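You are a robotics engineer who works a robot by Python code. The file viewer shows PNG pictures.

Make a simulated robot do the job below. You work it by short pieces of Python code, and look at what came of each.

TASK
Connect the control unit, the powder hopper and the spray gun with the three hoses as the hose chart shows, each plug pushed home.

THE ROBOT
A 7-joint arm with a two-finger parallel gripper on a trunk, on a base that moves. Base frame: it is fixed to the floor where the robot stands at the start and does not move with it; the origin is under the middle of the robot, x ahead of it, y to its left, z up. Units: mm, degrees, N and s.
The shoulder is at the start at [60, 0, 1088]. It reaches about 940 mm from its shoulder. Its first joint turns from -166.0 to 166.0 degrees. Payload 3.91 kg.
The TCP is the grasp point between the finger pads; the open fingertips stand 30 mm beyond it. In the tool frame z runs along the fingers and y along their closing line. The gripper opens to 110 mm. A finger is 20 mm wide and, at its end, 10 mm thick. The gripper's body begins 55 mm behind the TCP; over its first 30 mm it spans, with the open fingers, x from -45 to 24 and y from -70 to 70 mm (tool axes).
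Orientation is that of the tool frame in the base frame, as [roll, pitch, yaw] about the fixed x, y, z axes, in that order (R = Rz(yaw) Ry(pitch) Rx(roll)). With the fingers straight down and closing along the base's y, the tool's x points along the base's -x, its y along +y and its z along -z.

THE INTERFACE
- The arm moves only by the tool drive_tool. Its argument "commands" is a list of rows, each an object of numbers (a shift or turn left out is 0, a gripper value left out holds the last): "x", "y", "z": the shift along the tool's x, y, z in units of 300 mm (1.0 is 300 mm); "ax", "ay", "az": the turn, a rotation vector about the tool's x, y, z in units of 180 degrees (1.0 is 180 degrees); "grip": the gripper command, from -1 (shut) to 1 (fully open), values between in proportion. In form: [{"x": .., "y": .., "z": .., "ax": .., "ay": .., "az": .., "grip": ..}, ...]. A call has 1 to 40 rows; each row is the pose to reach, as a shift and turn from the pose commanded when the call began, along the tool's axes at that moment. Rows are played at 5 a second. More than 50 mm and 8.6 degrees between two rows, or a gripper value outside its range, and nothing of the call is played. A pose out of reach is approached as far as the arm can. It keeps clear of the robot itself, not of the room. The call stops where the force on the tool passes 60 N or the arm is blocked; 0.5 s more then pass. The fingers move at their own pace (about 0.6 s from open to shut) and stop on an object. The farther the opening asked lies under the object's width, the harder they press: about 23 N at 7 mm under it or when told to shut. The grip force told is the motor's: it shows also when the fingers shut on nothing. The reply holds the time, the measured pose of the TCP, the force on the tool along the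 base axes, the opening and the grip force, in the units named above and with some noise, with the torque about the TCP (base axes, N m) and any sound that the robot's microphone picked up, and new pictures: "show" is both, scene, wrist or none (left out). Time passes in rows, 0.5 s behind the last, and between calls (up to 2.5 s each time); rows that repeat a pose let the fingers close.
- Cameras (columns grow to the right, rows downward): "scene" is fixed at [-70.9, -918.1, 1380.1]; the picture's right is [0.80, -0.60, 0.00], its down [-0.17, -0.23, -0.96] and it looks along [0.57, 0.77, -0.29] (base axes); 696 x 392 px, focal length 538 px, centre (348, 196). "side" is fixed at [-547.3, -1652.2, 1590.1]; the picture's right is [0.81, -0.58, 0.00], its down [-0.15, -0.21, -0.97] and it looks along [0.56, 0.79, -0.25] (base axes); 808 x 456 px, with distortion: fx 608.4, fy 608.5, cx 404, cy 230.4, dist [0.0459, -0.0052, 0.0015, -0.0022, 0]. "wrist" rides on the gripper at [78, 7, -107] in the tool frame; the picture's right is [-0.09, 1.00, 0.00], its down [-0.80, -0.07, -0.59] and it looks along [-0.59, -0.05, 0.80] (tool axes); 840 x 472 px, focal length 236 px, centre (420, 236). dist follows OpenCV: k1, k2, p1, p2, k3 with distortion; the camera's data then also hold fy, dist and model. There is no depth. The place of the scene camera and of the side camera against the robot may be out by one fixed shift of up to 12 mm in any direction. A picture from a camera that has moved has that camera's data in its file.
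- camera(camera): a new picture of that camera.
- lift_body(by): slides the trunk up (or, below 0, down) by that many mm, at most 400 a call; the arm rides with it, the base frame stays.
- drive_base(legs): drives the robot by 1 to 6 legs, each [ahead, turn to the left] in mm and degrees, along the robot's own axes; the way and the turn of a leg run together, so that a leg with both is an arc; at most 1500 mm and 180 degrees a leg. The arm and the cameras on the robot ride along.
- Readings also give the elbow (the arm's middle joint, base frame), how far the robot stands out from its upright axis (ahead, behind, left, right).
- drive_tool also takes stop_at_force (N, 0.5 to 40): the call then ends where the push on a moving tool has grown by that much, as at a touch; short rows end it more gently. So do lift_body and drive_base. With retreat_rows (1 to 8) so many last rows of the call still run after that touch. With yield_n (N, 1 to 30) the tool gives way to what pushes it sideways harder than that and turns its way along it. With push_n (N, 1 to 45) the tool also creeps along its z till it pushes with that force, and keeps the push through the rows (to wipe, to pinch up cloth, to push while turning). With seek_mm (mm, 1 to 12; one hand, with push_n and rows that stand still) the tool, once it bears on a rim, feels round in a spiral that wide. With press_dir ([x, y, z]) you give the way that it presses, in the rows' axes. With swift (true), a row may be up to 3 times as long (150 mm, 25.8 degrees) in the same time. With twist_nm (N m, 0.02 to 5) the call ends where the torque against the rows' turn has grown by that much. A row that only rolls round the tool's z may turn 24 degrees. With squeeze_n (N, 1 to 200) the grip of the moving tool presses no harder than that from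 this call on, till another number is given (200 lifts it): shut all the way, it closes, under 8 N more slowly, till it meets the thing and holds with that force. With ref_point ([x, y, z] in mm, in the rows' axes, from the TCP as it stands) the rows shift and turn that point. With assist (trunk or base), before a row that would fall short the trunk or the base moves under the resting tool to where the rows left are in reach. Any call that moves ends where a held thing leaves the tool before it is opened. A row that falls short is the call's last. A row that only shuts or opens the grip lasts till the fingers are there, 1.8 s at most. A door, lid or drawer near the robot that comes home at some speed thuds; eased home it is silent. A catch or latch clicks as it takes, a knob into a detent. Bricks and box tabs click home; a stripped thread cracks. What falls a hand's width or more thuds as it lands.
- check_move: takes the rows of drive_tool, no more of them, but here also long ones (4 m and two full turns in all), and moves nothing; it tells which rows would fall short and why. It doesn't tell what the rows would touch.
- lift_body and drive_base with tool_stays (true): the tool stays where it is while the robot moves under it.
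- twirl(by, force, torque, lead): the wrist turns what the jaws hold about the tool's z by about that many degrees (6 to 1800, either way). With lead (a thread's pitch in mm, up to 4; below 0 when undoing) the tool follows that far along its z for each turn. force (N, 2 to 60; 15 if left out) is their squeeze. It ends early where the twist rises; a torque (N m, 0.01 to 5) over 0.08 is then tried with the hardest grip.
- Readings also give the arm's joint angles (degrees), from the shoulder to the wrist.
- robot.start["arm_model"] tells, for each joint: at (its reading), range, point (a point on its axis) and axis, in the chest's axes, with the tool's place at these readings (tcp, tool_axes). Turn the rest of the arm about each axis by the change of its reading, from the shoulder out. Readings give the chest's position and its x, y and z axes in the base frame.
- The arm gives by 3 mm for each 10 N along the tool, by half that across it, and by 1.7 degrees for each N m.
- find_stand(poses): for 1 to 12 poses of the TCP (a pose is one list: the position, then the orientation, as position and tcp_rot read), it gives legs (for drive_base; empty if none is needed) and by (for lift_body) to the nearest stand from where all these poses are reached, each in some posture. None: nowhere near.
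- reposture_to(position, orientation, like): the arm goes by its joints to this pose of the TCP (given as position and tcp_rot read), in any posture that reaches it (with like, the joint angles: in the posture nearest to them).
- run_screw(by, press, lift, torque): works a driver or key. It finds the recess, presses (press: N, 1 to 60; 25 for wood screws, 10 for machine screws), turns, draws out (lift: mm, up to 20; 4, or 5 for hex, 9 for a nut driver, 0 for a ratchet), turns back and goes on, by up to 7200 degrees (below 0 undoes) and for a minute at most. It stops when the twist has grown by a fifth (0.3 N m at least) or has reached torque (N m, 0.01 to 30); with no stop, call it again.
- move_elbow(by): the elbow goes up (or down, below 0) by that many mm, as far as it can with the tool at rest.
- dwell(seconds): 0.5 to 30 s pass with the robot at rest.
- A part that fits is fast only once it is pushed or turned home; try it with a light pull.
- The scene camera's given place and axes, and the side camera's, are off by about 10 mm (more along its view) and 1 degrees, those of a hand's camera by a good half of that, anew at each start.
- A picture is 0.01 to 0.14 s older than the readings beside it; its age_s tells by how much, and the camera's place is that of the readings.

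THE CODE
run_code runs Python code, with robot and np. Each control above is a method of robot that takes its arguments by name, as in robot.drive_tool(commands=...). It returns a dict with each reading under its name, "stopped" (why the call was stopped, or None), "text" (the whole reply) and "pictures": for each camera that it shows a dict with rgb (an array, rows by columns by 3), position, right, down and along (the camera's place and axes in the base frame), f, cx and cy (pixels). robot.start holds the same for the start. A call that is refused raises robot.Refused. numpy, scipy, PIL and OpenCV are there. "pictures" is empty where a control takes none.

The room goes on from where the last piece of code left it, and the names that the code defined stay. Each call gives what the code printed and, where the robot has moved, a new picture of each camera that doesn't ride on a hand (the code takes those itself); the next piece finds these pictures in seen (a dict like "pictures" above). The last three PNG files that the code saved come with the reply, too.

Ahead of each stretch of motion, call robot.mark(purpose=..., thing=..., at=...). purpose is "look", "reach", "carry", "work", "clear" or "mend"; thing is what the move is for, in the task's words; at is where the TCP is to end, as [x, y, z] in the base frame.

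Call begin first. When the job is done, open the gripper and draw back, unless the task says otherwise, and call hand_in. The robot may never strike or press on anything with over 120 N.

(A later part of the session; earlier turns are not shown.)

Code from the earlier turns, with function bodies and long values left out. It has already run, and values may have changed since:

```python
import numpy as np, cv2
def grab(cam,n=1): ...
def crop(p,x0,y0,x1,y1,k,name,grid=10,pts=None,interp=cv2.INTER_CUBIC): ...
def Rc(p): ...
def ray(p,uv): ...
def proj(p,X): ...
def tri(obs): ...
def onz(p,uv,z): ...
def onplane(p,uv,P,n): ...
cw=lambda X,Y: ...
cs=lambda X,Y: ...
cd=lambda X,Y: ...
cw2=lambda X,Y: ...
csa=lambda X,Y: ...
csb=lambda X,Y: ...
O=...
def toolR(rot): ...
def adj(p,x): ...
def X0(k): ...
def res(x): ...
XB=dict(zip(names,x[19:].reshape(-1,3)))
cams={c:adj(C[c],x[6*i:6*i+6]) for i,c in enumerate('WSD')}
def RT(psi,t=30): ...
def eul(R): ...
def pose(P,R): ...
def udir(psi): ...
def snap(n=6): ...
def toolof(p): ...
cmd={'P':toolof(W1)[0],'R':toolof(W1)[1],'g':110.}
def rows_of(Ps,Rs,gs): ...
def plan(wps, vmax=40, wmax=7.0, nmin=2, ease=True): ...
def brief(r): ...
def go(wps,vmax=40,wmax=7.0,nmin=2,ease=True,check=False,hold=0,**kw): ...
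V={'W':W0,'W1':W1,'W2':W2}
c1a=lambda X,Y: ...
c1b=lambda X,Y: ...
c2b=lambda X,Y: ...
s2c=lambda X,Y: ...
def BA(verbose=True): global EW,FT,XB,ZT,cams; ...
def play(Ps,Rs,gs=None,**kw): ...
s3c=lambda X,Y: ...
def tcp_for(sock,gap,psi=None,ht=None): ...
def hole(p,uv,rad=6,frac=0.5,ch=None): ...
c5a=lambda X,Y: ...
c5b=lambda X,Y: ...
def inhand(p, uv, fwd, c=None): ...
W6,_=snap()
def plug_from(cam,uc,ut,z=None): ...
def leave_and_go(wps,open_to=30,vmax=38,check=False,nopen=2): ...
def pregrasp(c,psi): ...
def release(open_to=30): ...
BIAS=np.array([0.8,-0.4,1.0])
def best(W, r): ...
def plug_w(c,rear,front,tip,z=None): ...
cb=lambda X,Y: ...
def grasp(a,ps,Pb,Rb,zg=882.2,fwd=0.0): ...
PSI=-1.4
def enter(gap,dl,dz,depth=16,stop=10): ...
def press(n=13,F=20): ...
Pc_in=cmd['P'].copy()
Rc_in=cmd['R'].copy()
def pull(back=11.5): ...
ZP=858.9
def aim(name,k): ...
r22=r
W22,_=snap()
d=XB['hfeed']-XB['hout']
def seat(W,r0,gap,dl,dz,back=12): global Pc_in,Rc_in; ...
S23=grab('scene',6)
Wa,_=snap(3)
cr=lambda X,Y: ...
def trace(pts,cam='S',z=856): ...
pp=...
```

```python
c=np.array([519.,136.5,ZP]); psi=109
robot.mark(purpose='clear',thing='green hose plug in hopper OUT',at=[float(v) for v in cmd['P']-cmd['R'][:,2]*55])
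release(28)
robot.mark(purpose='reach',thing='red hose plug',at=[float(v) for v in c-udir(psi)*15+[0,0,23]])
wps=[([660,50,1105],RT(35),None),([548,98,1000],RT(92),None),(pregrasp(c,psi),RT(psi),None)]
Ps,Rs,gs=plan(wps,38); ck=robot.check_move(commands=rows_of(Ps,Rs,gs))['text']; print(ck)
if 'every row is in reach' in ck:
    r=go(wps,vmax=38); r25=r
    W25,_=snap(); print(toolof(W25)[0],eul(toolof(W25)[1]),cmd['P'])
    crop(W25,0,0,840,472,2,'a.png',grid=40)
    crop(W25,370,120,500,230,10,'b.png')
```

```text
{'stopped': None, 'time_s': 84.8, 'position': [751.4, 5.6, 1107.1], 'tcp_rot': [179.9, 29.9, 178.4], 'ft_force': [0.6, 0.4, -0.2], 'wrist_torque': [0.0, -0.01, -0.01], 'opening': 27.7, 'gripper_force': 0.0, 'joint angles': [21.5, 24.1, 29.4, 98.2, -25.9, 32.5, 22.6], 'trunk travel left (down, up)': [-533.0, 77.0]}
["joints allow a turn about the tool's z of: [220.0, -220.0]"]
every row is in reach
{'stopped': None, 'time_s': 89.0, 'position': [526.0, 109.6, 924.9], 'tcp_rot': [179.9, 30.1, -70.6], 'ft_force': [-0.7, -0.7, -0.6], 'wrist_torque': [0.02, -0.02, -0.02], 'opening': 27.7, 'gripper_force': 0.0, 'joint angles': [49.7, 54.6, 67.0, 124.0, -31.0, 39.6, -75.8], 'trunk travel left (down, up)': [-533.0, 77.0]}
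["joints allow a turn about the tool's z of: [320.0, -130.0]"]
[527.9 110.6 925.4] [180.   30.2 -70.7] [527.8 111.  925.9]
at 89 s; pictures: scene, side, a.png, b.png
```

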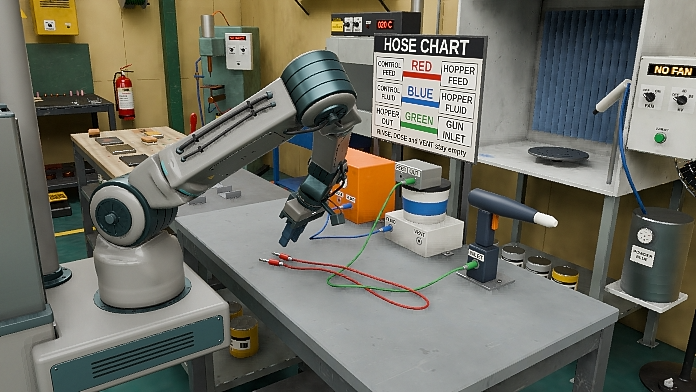

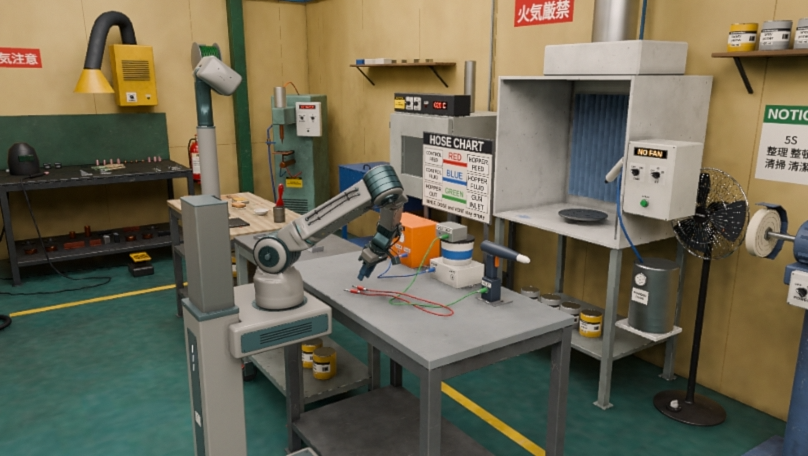

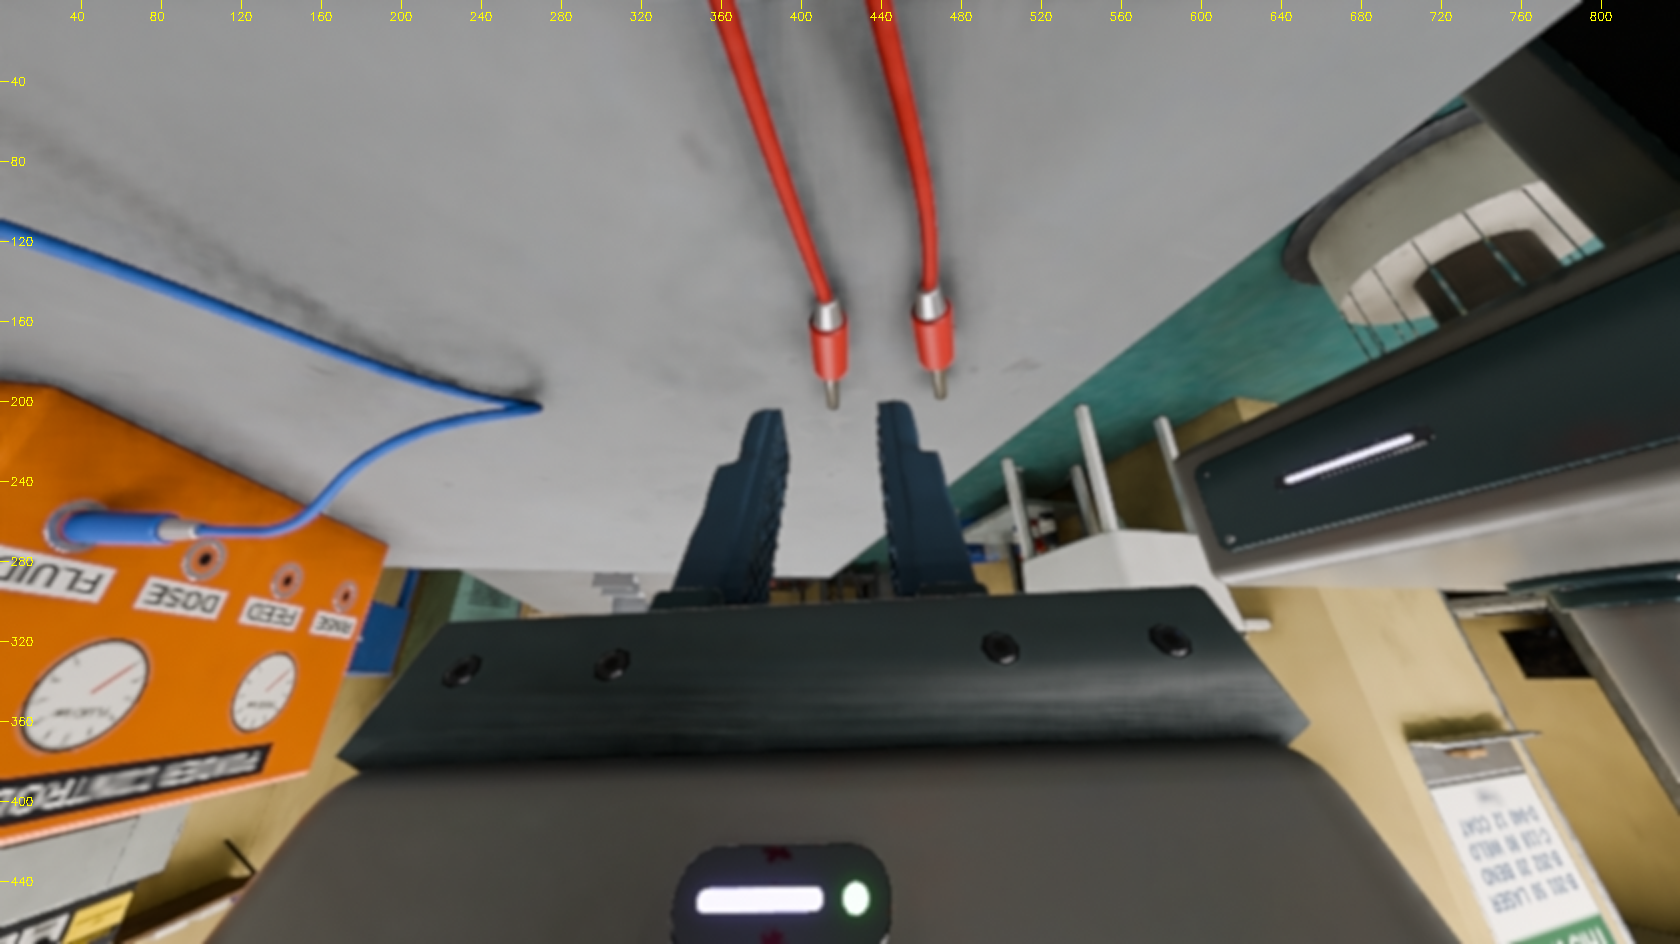

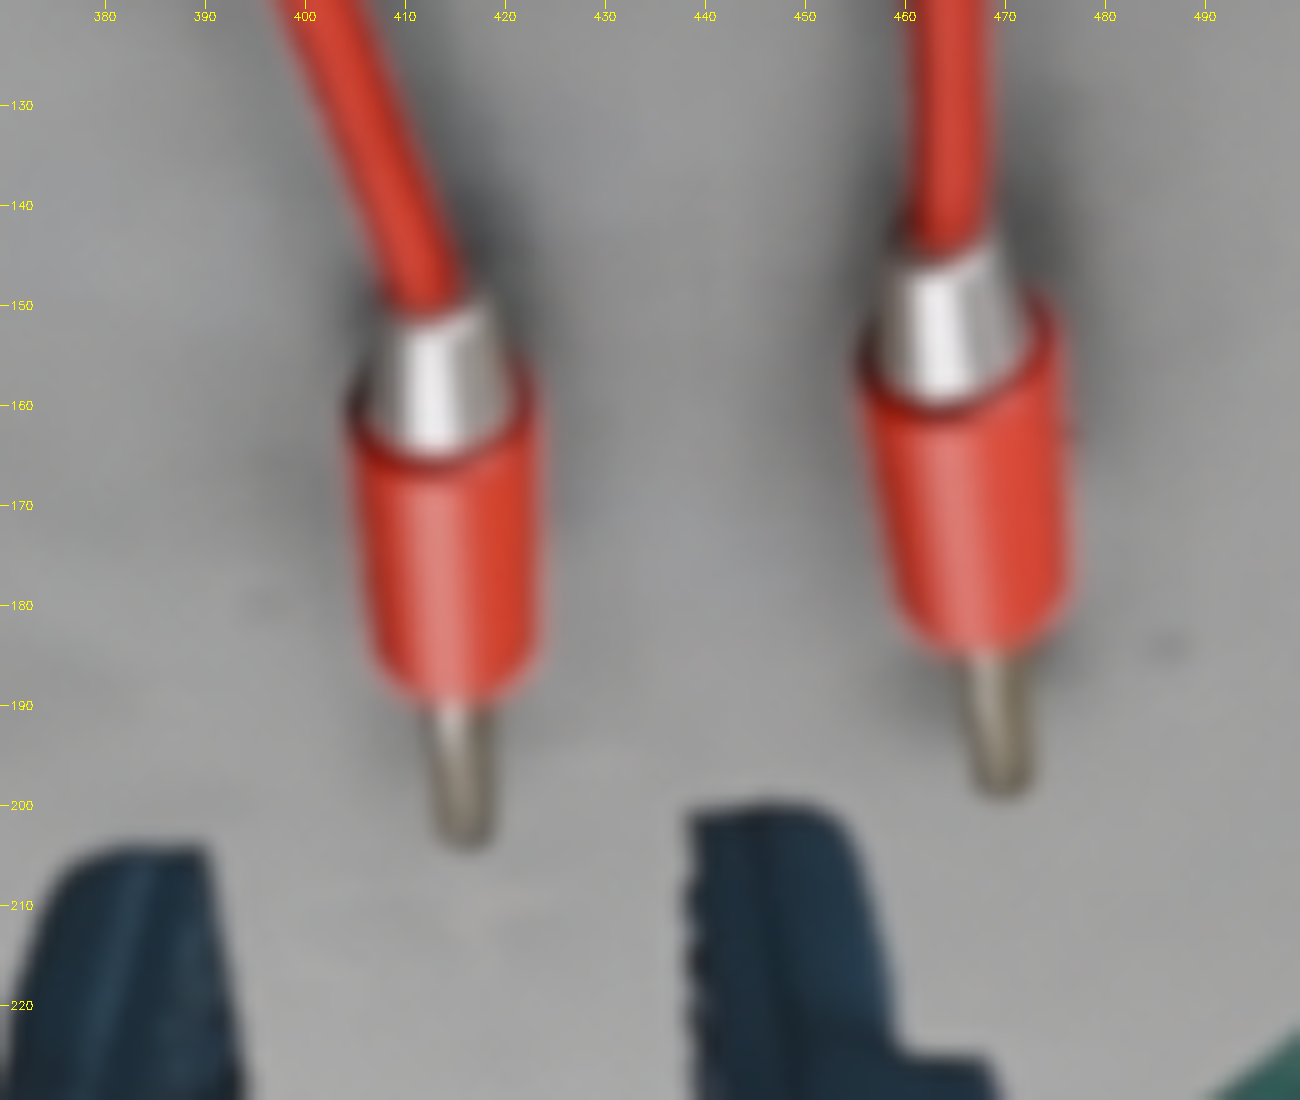

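```python
cw_,Pb,Rb=best(W25,r25); a,b,t,ps=plug_w(cw_,cb(440,479),cb(455,706),cb(466,845))
print(a,b,t,ps,np.linalg.norm(b-a),np.linalg.norm(t-a),Pb)
red1=plug_w(cw_,cb(962,421),cb(987,657),cb(1003,793)); print(red1, (red1[0]-a)@udir(ps+90))
assert abs(ps-108)<8 and 24<np.linalg.norm(b-a)<30
r=grasp(a,ps,Pb,Rb,fwd=0.5); r26=r
W26,_=snap(); print(toolof(W26)[0],eul(toolof(W26)[1]))
crop(W26,370,170,470,270,10,'b.png',pts=np.array([(414,217),(417,236.2),(420.6,245.0)])-0.5)
```

```text
[523.9 119.8 865.9] [516.4 145.3 865.9] [508.1 173.8 860.4] 106.39423977132506 26.57893595281463 56.48775366476881 [527.4 109.9 925.6]
(array([491.4, 106.6, 865.9]), array([478.1, 130.4, 865.9]), array([463.6, 155.5, 860.4]), np.float64(119.67442076405112)) 34.91966912462674
{'stopped': None, 'time_s': 91.5, 'position': [523.0, 120.1, 882.0], 'tcp_rot': [-180.0, 30.2, -73.7], 'ft_force': [-0.2, -1.7, -1.0], 'wrist_torque': [0.0, 0.01, 0.0], 'opening': 12.9, 'gripper_force': 23.1, 'joint angles': [45.1, 56.6, 60.1, 125.3, -34.4, 31.5, -72.4], 'trunk travel left (down, up)': [-533.0, 77.0]}
['mean force: [0.11, 0.16, -0.18]', "joints allow a turn about the tool's z of: [330.0, -130.0]"]
[524.3 118.4 883.2] [179.9  30.2 -73.8]
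at 92 s; pictures: scene, side, b.png
```

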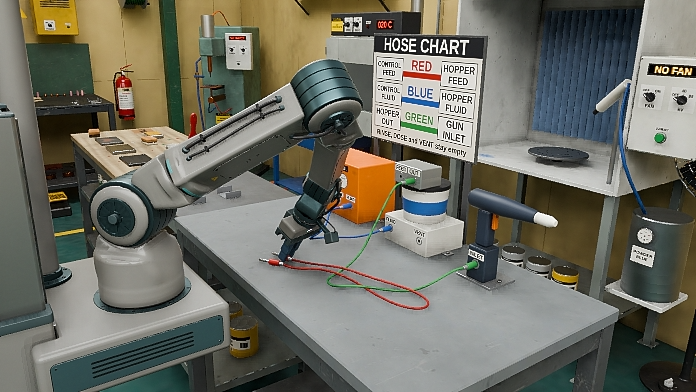

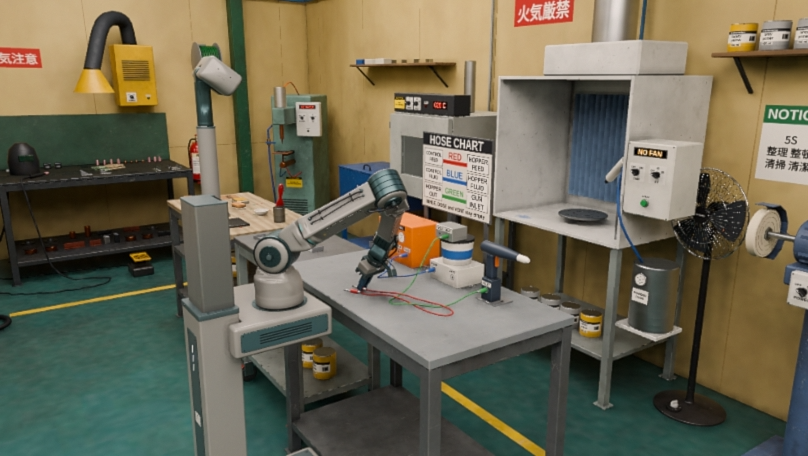

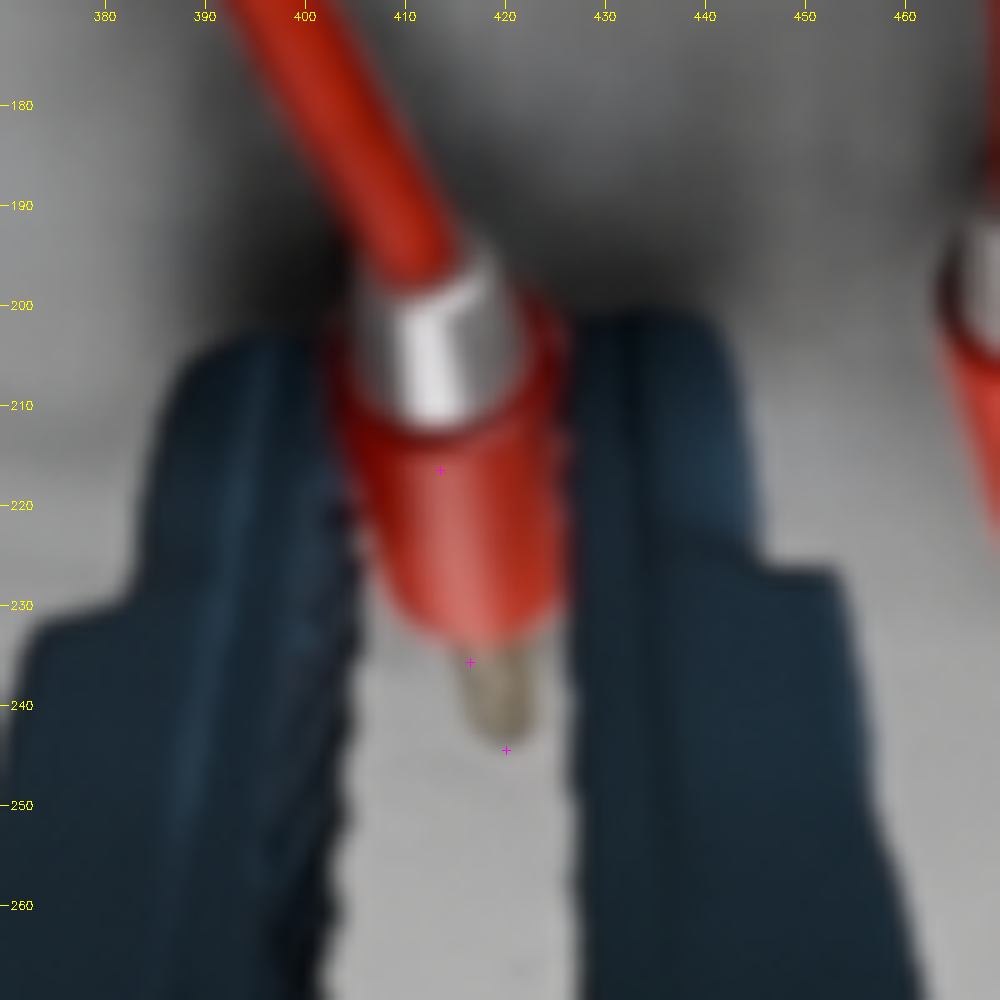

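```python
sock=XB['hfeed'].copy()
HT=np.array([58.2,-1.0,-24.5])
pre=tcp_for(sock,20)+[1,0.8,-0.5]
robot.mark(purpose='carry',thing='red hose plug to hopper FEED',at=[float(v) for v in tcp_for(sock,0)])
wps=[(cmd['P']+[3,-6,45],RT(103),None),([590,88,1015],RT(58),None),([680,62,1058],RT(12),None),(pre,RT(PSI),None)]
Ps,Rs,gs=plan(wps,30); ck=robot.check_move(commands=rows_of(Ps,Rs,gs))['text']; print(ck)
if 'every row is in reach' in ck:
    r=go(wps,vmax=30); r27=r
    W27,_=snap(); print(toolof(W27)[0],eul(toolof(W27)[1]),cmd['P'])
    S27=grab('scene',4)
    crop(W27,0,0,840,472,2,'a.png',grid=40)
    crop(W27,390,195,450,285,12,'b.png',pts=[proj(adj(W27,EW),sock)-0.5])
    crop(S27,240,130,520,340,5,'c.png')
```

```text
every row is in reach
{'stopped': None, 'time_s': 95.8, 'position': [733.9, 55.0, 1060.9], 'tcp_rot': [179.8, 29.8, 178.6], 'ft_force': [-0.3, -0.2, -0.1], 'wrist_torque': [0.05, 0.0, -0.01], 'opening': 12.9, 'gripper_force': 22.6, 'joint angles': [2.9, 23.6, 12.1, 104.6, -22.0, 23.9, 26.0], 'trunk travel left (down, up)': [-533.0, 77.0]}
["joints allow a turn about the tool's z of: [220.0, -230.0]"]
[ 733.9   54.5 1060.2] [179.8  29.9 178.8] [ 734.6   54.3 1061. ]
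at 96 s; pictures: scene, side, a.png, b.png, c.png
```

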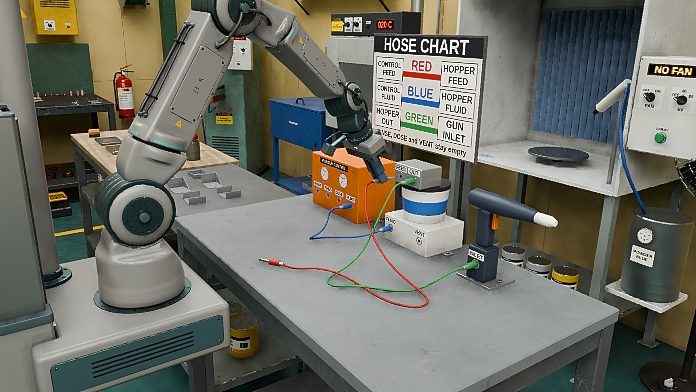

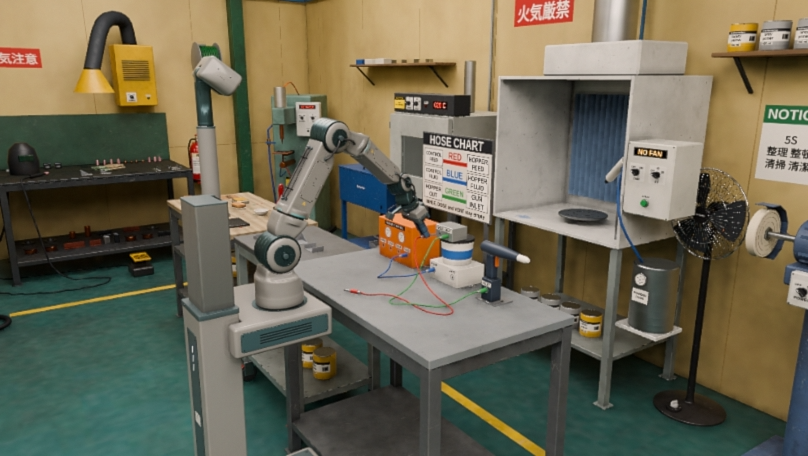

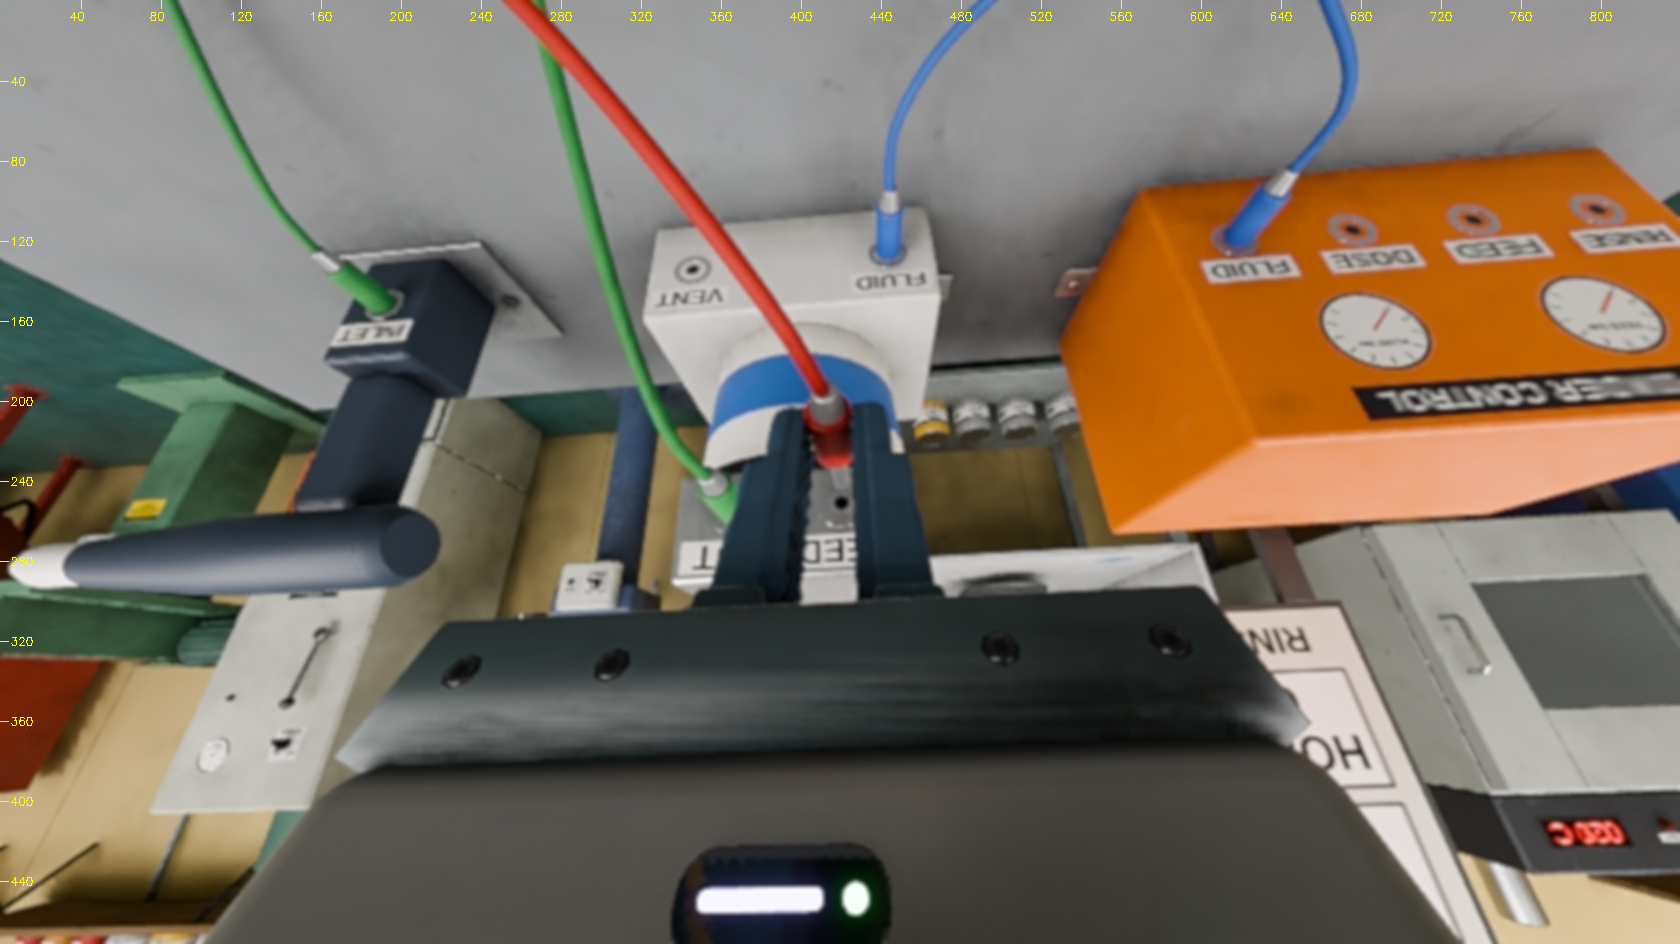

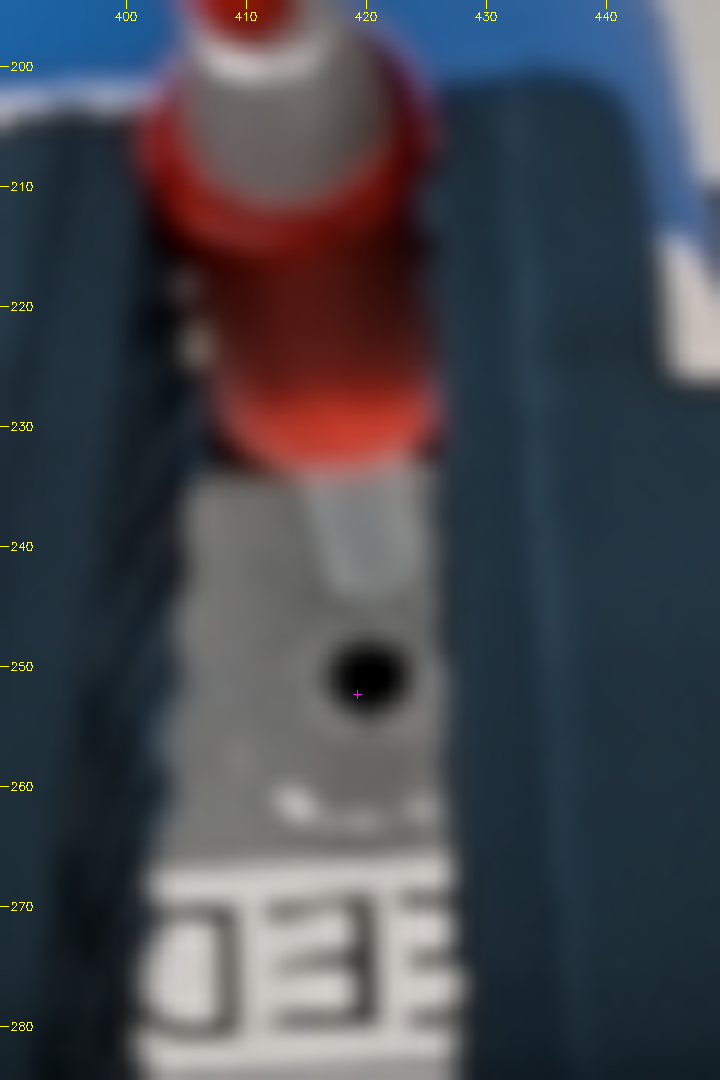

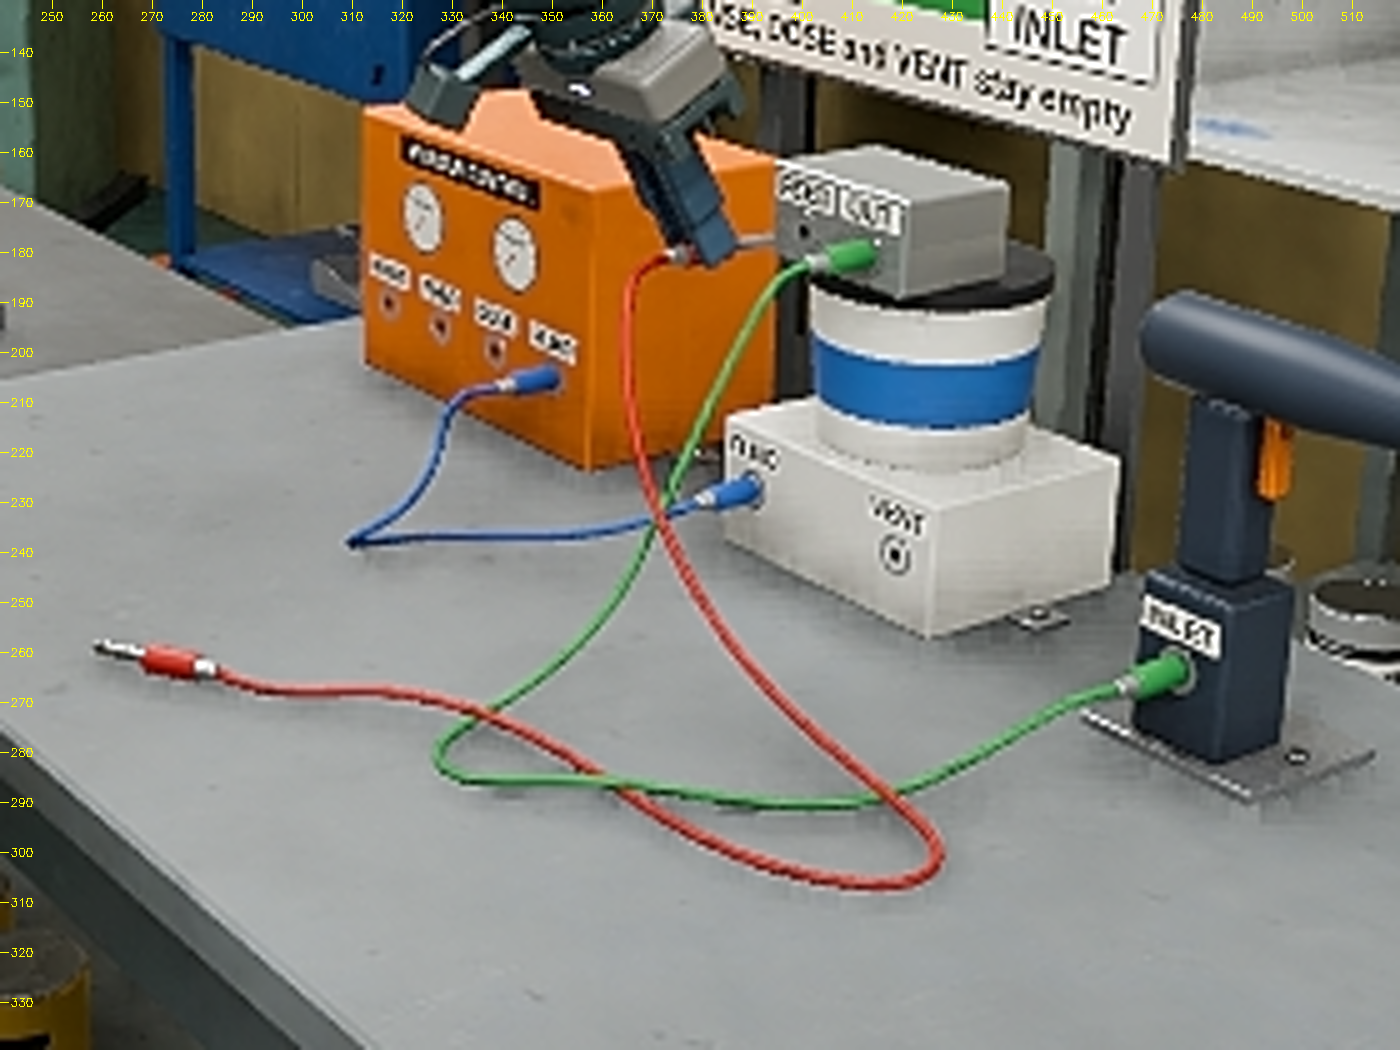

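```python
V['W27']=W27
for k,uv,rad in [('hfeed',(420.8,251.4),6),('hvent',(346.3,135),4),('c3',(676.5,115),5),('c2',(736.7,109.7),5),('c1',(798.7,104.7),6)]:
    O[k]['W27']=hole(W27,uv,rad); print(k,O[k]['W27'])
BA(False); print(XB['hfeed'],XB['c2'],EW)
am=aim('W27','hfeed'); print(am)
assert abs(am[1]+0.9)<2.5 and abs(am[2]+24.4)<2.5
robot.mark(purpose='work',thing='red hose plug into hopper FEED',at=[float(v) for v in tcp_for(XB['hfeed'],-29)])
def seat(W,r0,gap,dl,dz):
    global Pc_in,Rc_in
    Pst=best(W,r0)[1]; dep=lambda r:round((np.array(r['position'])+BIAS-Pst)@udir(PSI)-gap,1)
    r=enter(gap,dl,dz,depth=17); Pc_in=cmd['P'].copy(); Rc_in=cmd['R'].copy(); print('  depth',dep(r))
    Wa,_=snap(3); crop(Wa,390,195,450,285,8,'a.png')
    if r['stopped'] is not None or abs(r['ft_force'][0])>8: return None
    r=press(14); print('  depth',dep(r))
    Wa,_=snap(3); crop(Wa,390,195,450,285,8,'a.png')
    if 'snap' not in r['text'] or r['ft_force'][0]>-13: return None
    r=pull((6-r['ft_force'][0])*0.46); print('  depth',dep(r))
    Wa,_=snap(3); crop(Wa,390,195,450,285,8,'b.png')
    return r
r=seat(W27,r27,am[0]-58.0,am[1]+0.8,am[2]+24.4)
S28=grab('scene',6); crop(S28,240,130,520,340,5,'c.png')
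```

```text
hfeed [420.8 251.4]
hvent [346.4 134.9]
c3 [676.4 115. ]
c2 [736.8 109.9]
c1 [798.6 104.7]
[ 811.7   50.9 1036.7] [819.9 387.2 900.2] [ 2.5 -3.9  5.8  0.4  0.  -0.6]
[ 77.5  -1.4 -24.2]
{'stopped': None, 'time_s': 98.5, 'position': [768.2, 50.8, 1061.8], 'tcp_rot': [179.8, 29.8, 178.6], 'ft_force': [-3.4, 0.4, 1.2], 'wrist_torque': [0.01, 0.01, -0.02], 'opening': 12.9, 'gripper_force': 23.4, 'joint angles': [3.4, 28.2, 12.6, 97.0, -21.4, 27.1, 24.0], 'trunk travel left (down, up)': [-533.0, 77.0]}
["joints allow a turn about the tool's z of: [210.0, -230.0]"]
  depth 15.3
{'stopped': None, 'time_s': 101.6, 'position': [782.7, 52.0, 1062.6], 'tcp_rot': [-180.0, 29.1, 178.7], 'ft_force': [-17.6, -1.5, 2.4], 'wrist_torque': [-0.02, 0.31, -0.04], 'opening': 12.9, 'gripper_force': 22.6, 'joint angles': [3.7, 30.6, 13.1, 92.9, -20.8, 29.7, 22.8], 'trunk travel left (down, up)': [-533.0, 77.0]}
['mean force: [-11.11, -0.93, 1.89]', "joints allow a turn about the tool's z of: [210.0, -220.0]", 'heard: snap']
  depth 29.7
{'stopped': None, 'time_s': 102.7, 'position': [783.1, 50.6, 1060.9], 'tcp_rot': [179.9, 30.4, 178.7], 'ft_force': [6.1, -0.1, -0.1], 'wrist_torque': [-0.01, -0.13, 0.01], 'opening': 12.9, 'gripper_force': 22.6, 'joint angles': [3.4, 29.6, 12.6, 94.7, -21.2, 27.5, 23.5], 'trunk travel left (down, up)': [-533.0, 77.0]}
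['mean force: [5.45, -0.71, -0.33]', "joints allow a turn about the tool's z of: [210.0, -230.0]"]
  depth 30.2
at 103 s; pictures: scene, side, a.png, b.png, c.png
```

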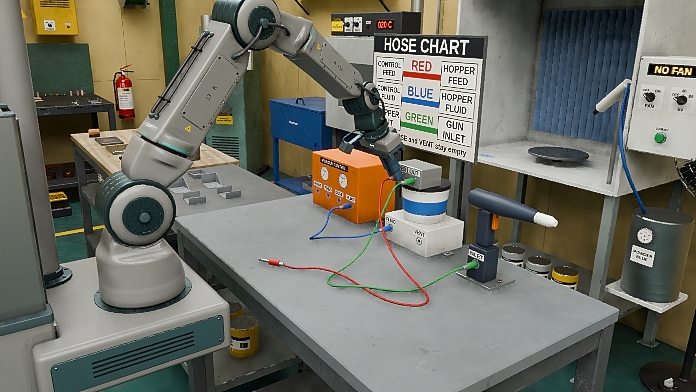

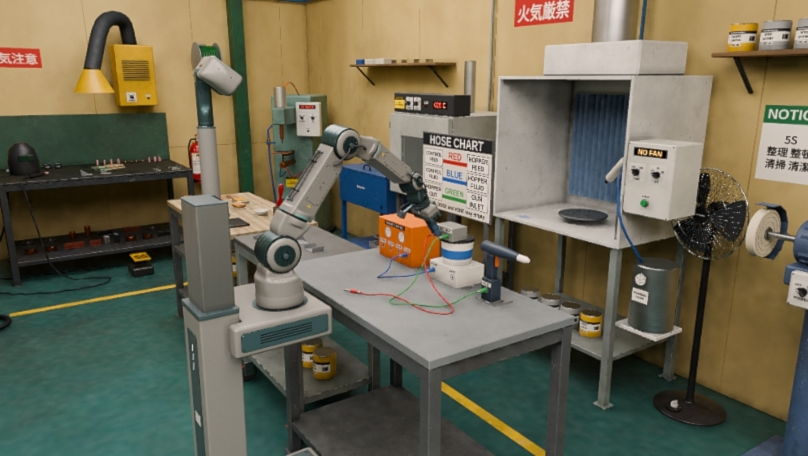

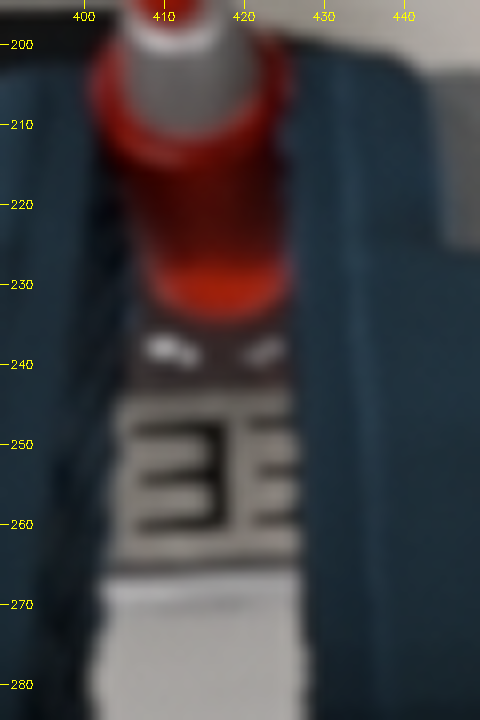

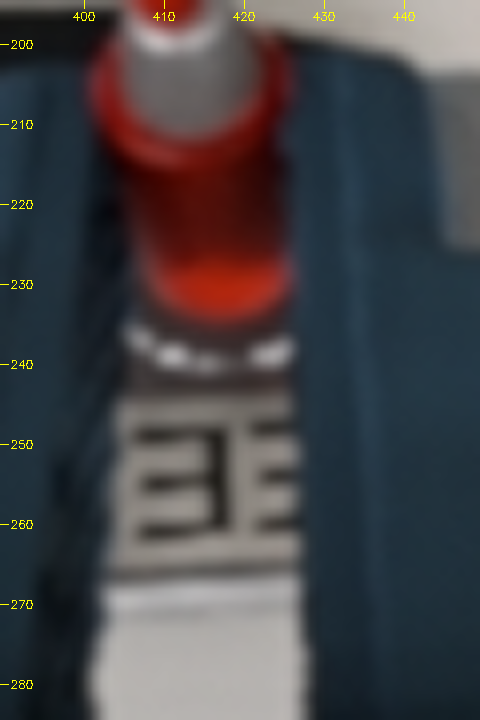

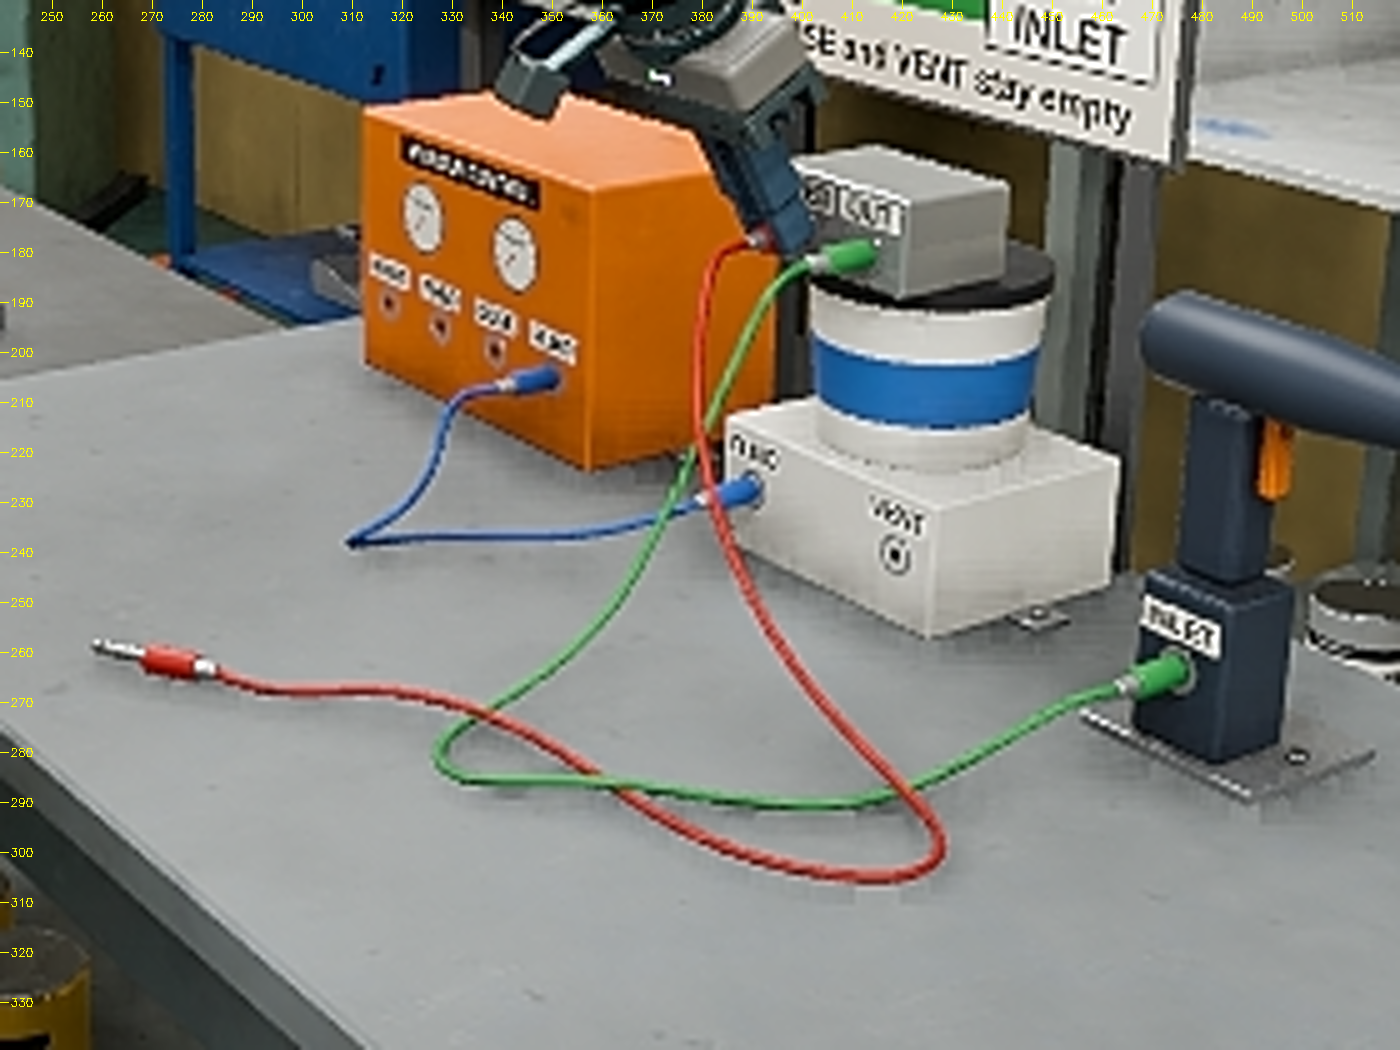

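```python
psi=119.7; c=np.array([491.4,106.6,ZP])+udir(psi)*14
robot.mark(purpose='clear',thing='red hose plug in hopper FEED',at=[float(v) for v in cmd['P']-cmd['R'][:,2]*55])
release(28)
robot.mark(purpose='reach',thing='red hose second plug',at=[float(v) for v in c-udir(psi)*15+[0,0,23]])
wps=[([650,75,1108],RT(38),None),([520,90,1000],RT(102),None),(pregrasp(c,psi),RT(psi),None)]
Ps,Rs,gs=plan(wps,38); ck=robot.check_move(commands=rows_of(Ps,Rs,gs))['text']; print(ck)
if 'every row is in reach' in ck:
    r=go(wps,vmax=38); r29=r
    W29,_=snap(); print(toolof(W29)[0],eul(toolof(W29)[1]),cmd['P'])
    crop(W29,370,120,470,230,10,'b.png')
```

```text
{'stopped': None, 'time_s': 105.2, 'position': [751.7, 52.0, 1109.0], 'tcp_rot': [179.9, 30.0, 178.6], 'ft_force': [-1.5, -0.4, 0.9], 'wrist_torque': [-0.03, 0.04, -0.03], 'opening': 27.6, 'gripper_force': 0.0, 'joint angles': [5.0, 22.6, 14.6, 97.7, -18.5, 31.6, 21.5], 'trunk travel left (down, up)': [-533.0, 77.0]}
["joints allow a turn about the tool's z of: [210.0, -230.0]"]
every row is in reach
{'stopped': None, 'time_s': 109.7, 'position': [493.5, 92.9, 925.6], 'tcp_rot': [179.9, 30.1, -60.3], 'ft_force': [-0.6, -0.3, 0.7], 'wrist_torque': [-0.01, 0.0, -0.01], 'opening': 27.6, 'gripper_force': 0.1, 'joint angles': [45.0, 43.5, 56.0, 126.8, -11.5, 39.5, -103.6], 'trunk travel left (down, up)': [-533.0, 77.0]}
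["joints allow a turn about the tool's z of: [340.0, -120.0]"]
[494.5  92.9 926.7] [179.9  30.1 -60.4] [497.8  95.3 925.9]
at 110 s; pictures: scene, side, b.png
```

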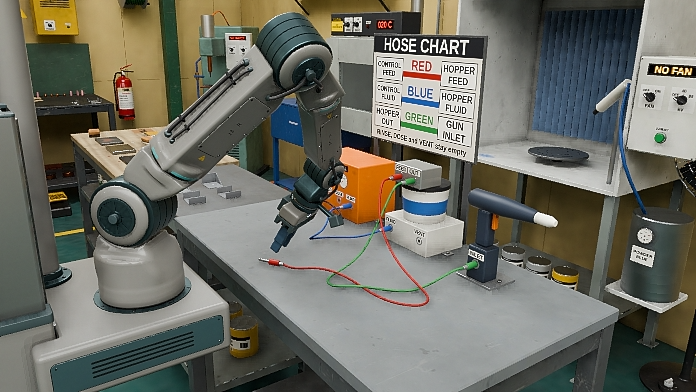

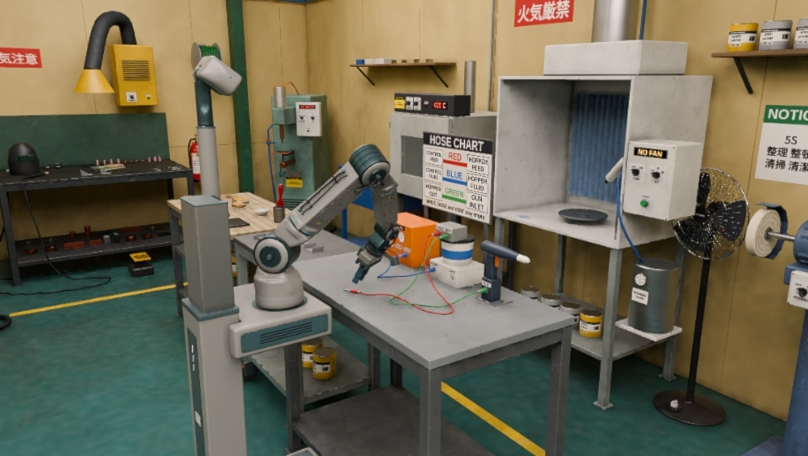

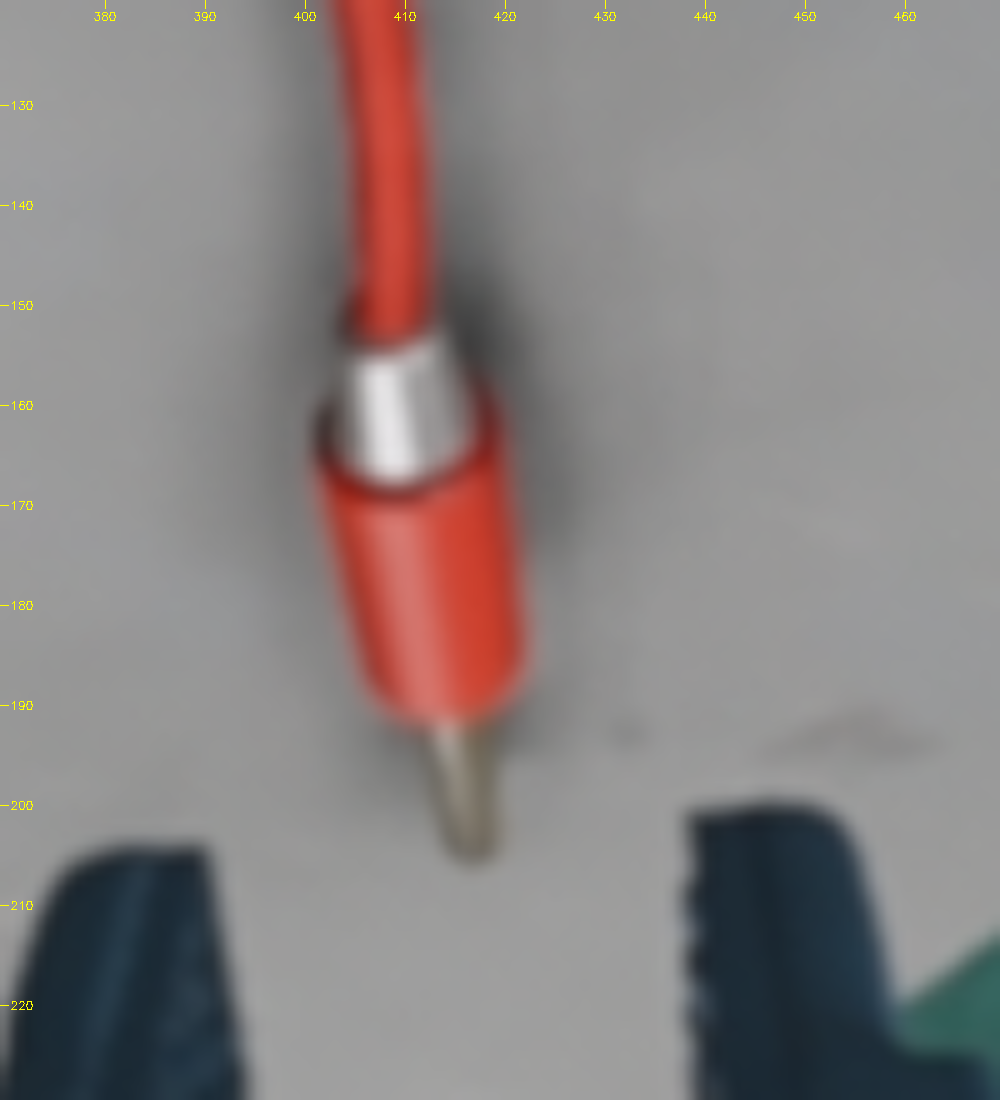

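```python
cw_,Pb,Rb=best(W29,r29); a,b,t,ps=plug_w(cw_,cb(408,502),cb(448,727),cb(472,860))
print(a,b,t,ps,np.linalg.norm(b-a),np.linalg.norm(t-a),Pb)
assert abs(ps-120)<8 and 24<np.linalg.norm(b-a)<30
r=grasp(a,ps,Pb,Rb,zg=881.9,fwd=0.8); r30=r
W30,_=snap(); print(toolof(W30)[0],eul(toolof(W30)[1]))
crop(W30,370,170,470,270,10,'b.png',pts=np.array([(414,217),(417,236.2),(420.6,245.0)])-0.5)
S30=grab('scene',4); D30=grab('side',4)
crop(S30,240,130,520,340,5,'c.png')
```

```text
[489.8 105.8 865.9] [476.  129.5 865.9] [461.6 155.4 860.4] 119.60192221502867 27.41942647474695 57.29815652086992 [494.4  92.7 926.6]
{'stopped': None, 'time_s': 112.4, 'position': [489.3, 104.7, 880.9], 'tcp_rot': [-179.9, 29.8, -60.2], 'ft_force': [0.1, 0.3, -0.2], 'wrist_torque': [-0.02, 0.02, -0.02], 'opening': 12.8, 'gripper_force': 23.1, 'joint angles': [39.2, 47.9, 50.1, 127.7, -15.3, 32.4, -101.7], 'trunk travel left (down, up)': [-533.0, 77.0]}
['mean force: [0.06, 0.12, 0.19]', "joints allow a turn about the tool's z of: [340.0, -120.0]"]
[490.4 105.9 881.2] [-179.9   29.9  -60.3]
at 112 s; pictures: scene, side, b.png, c.png
```

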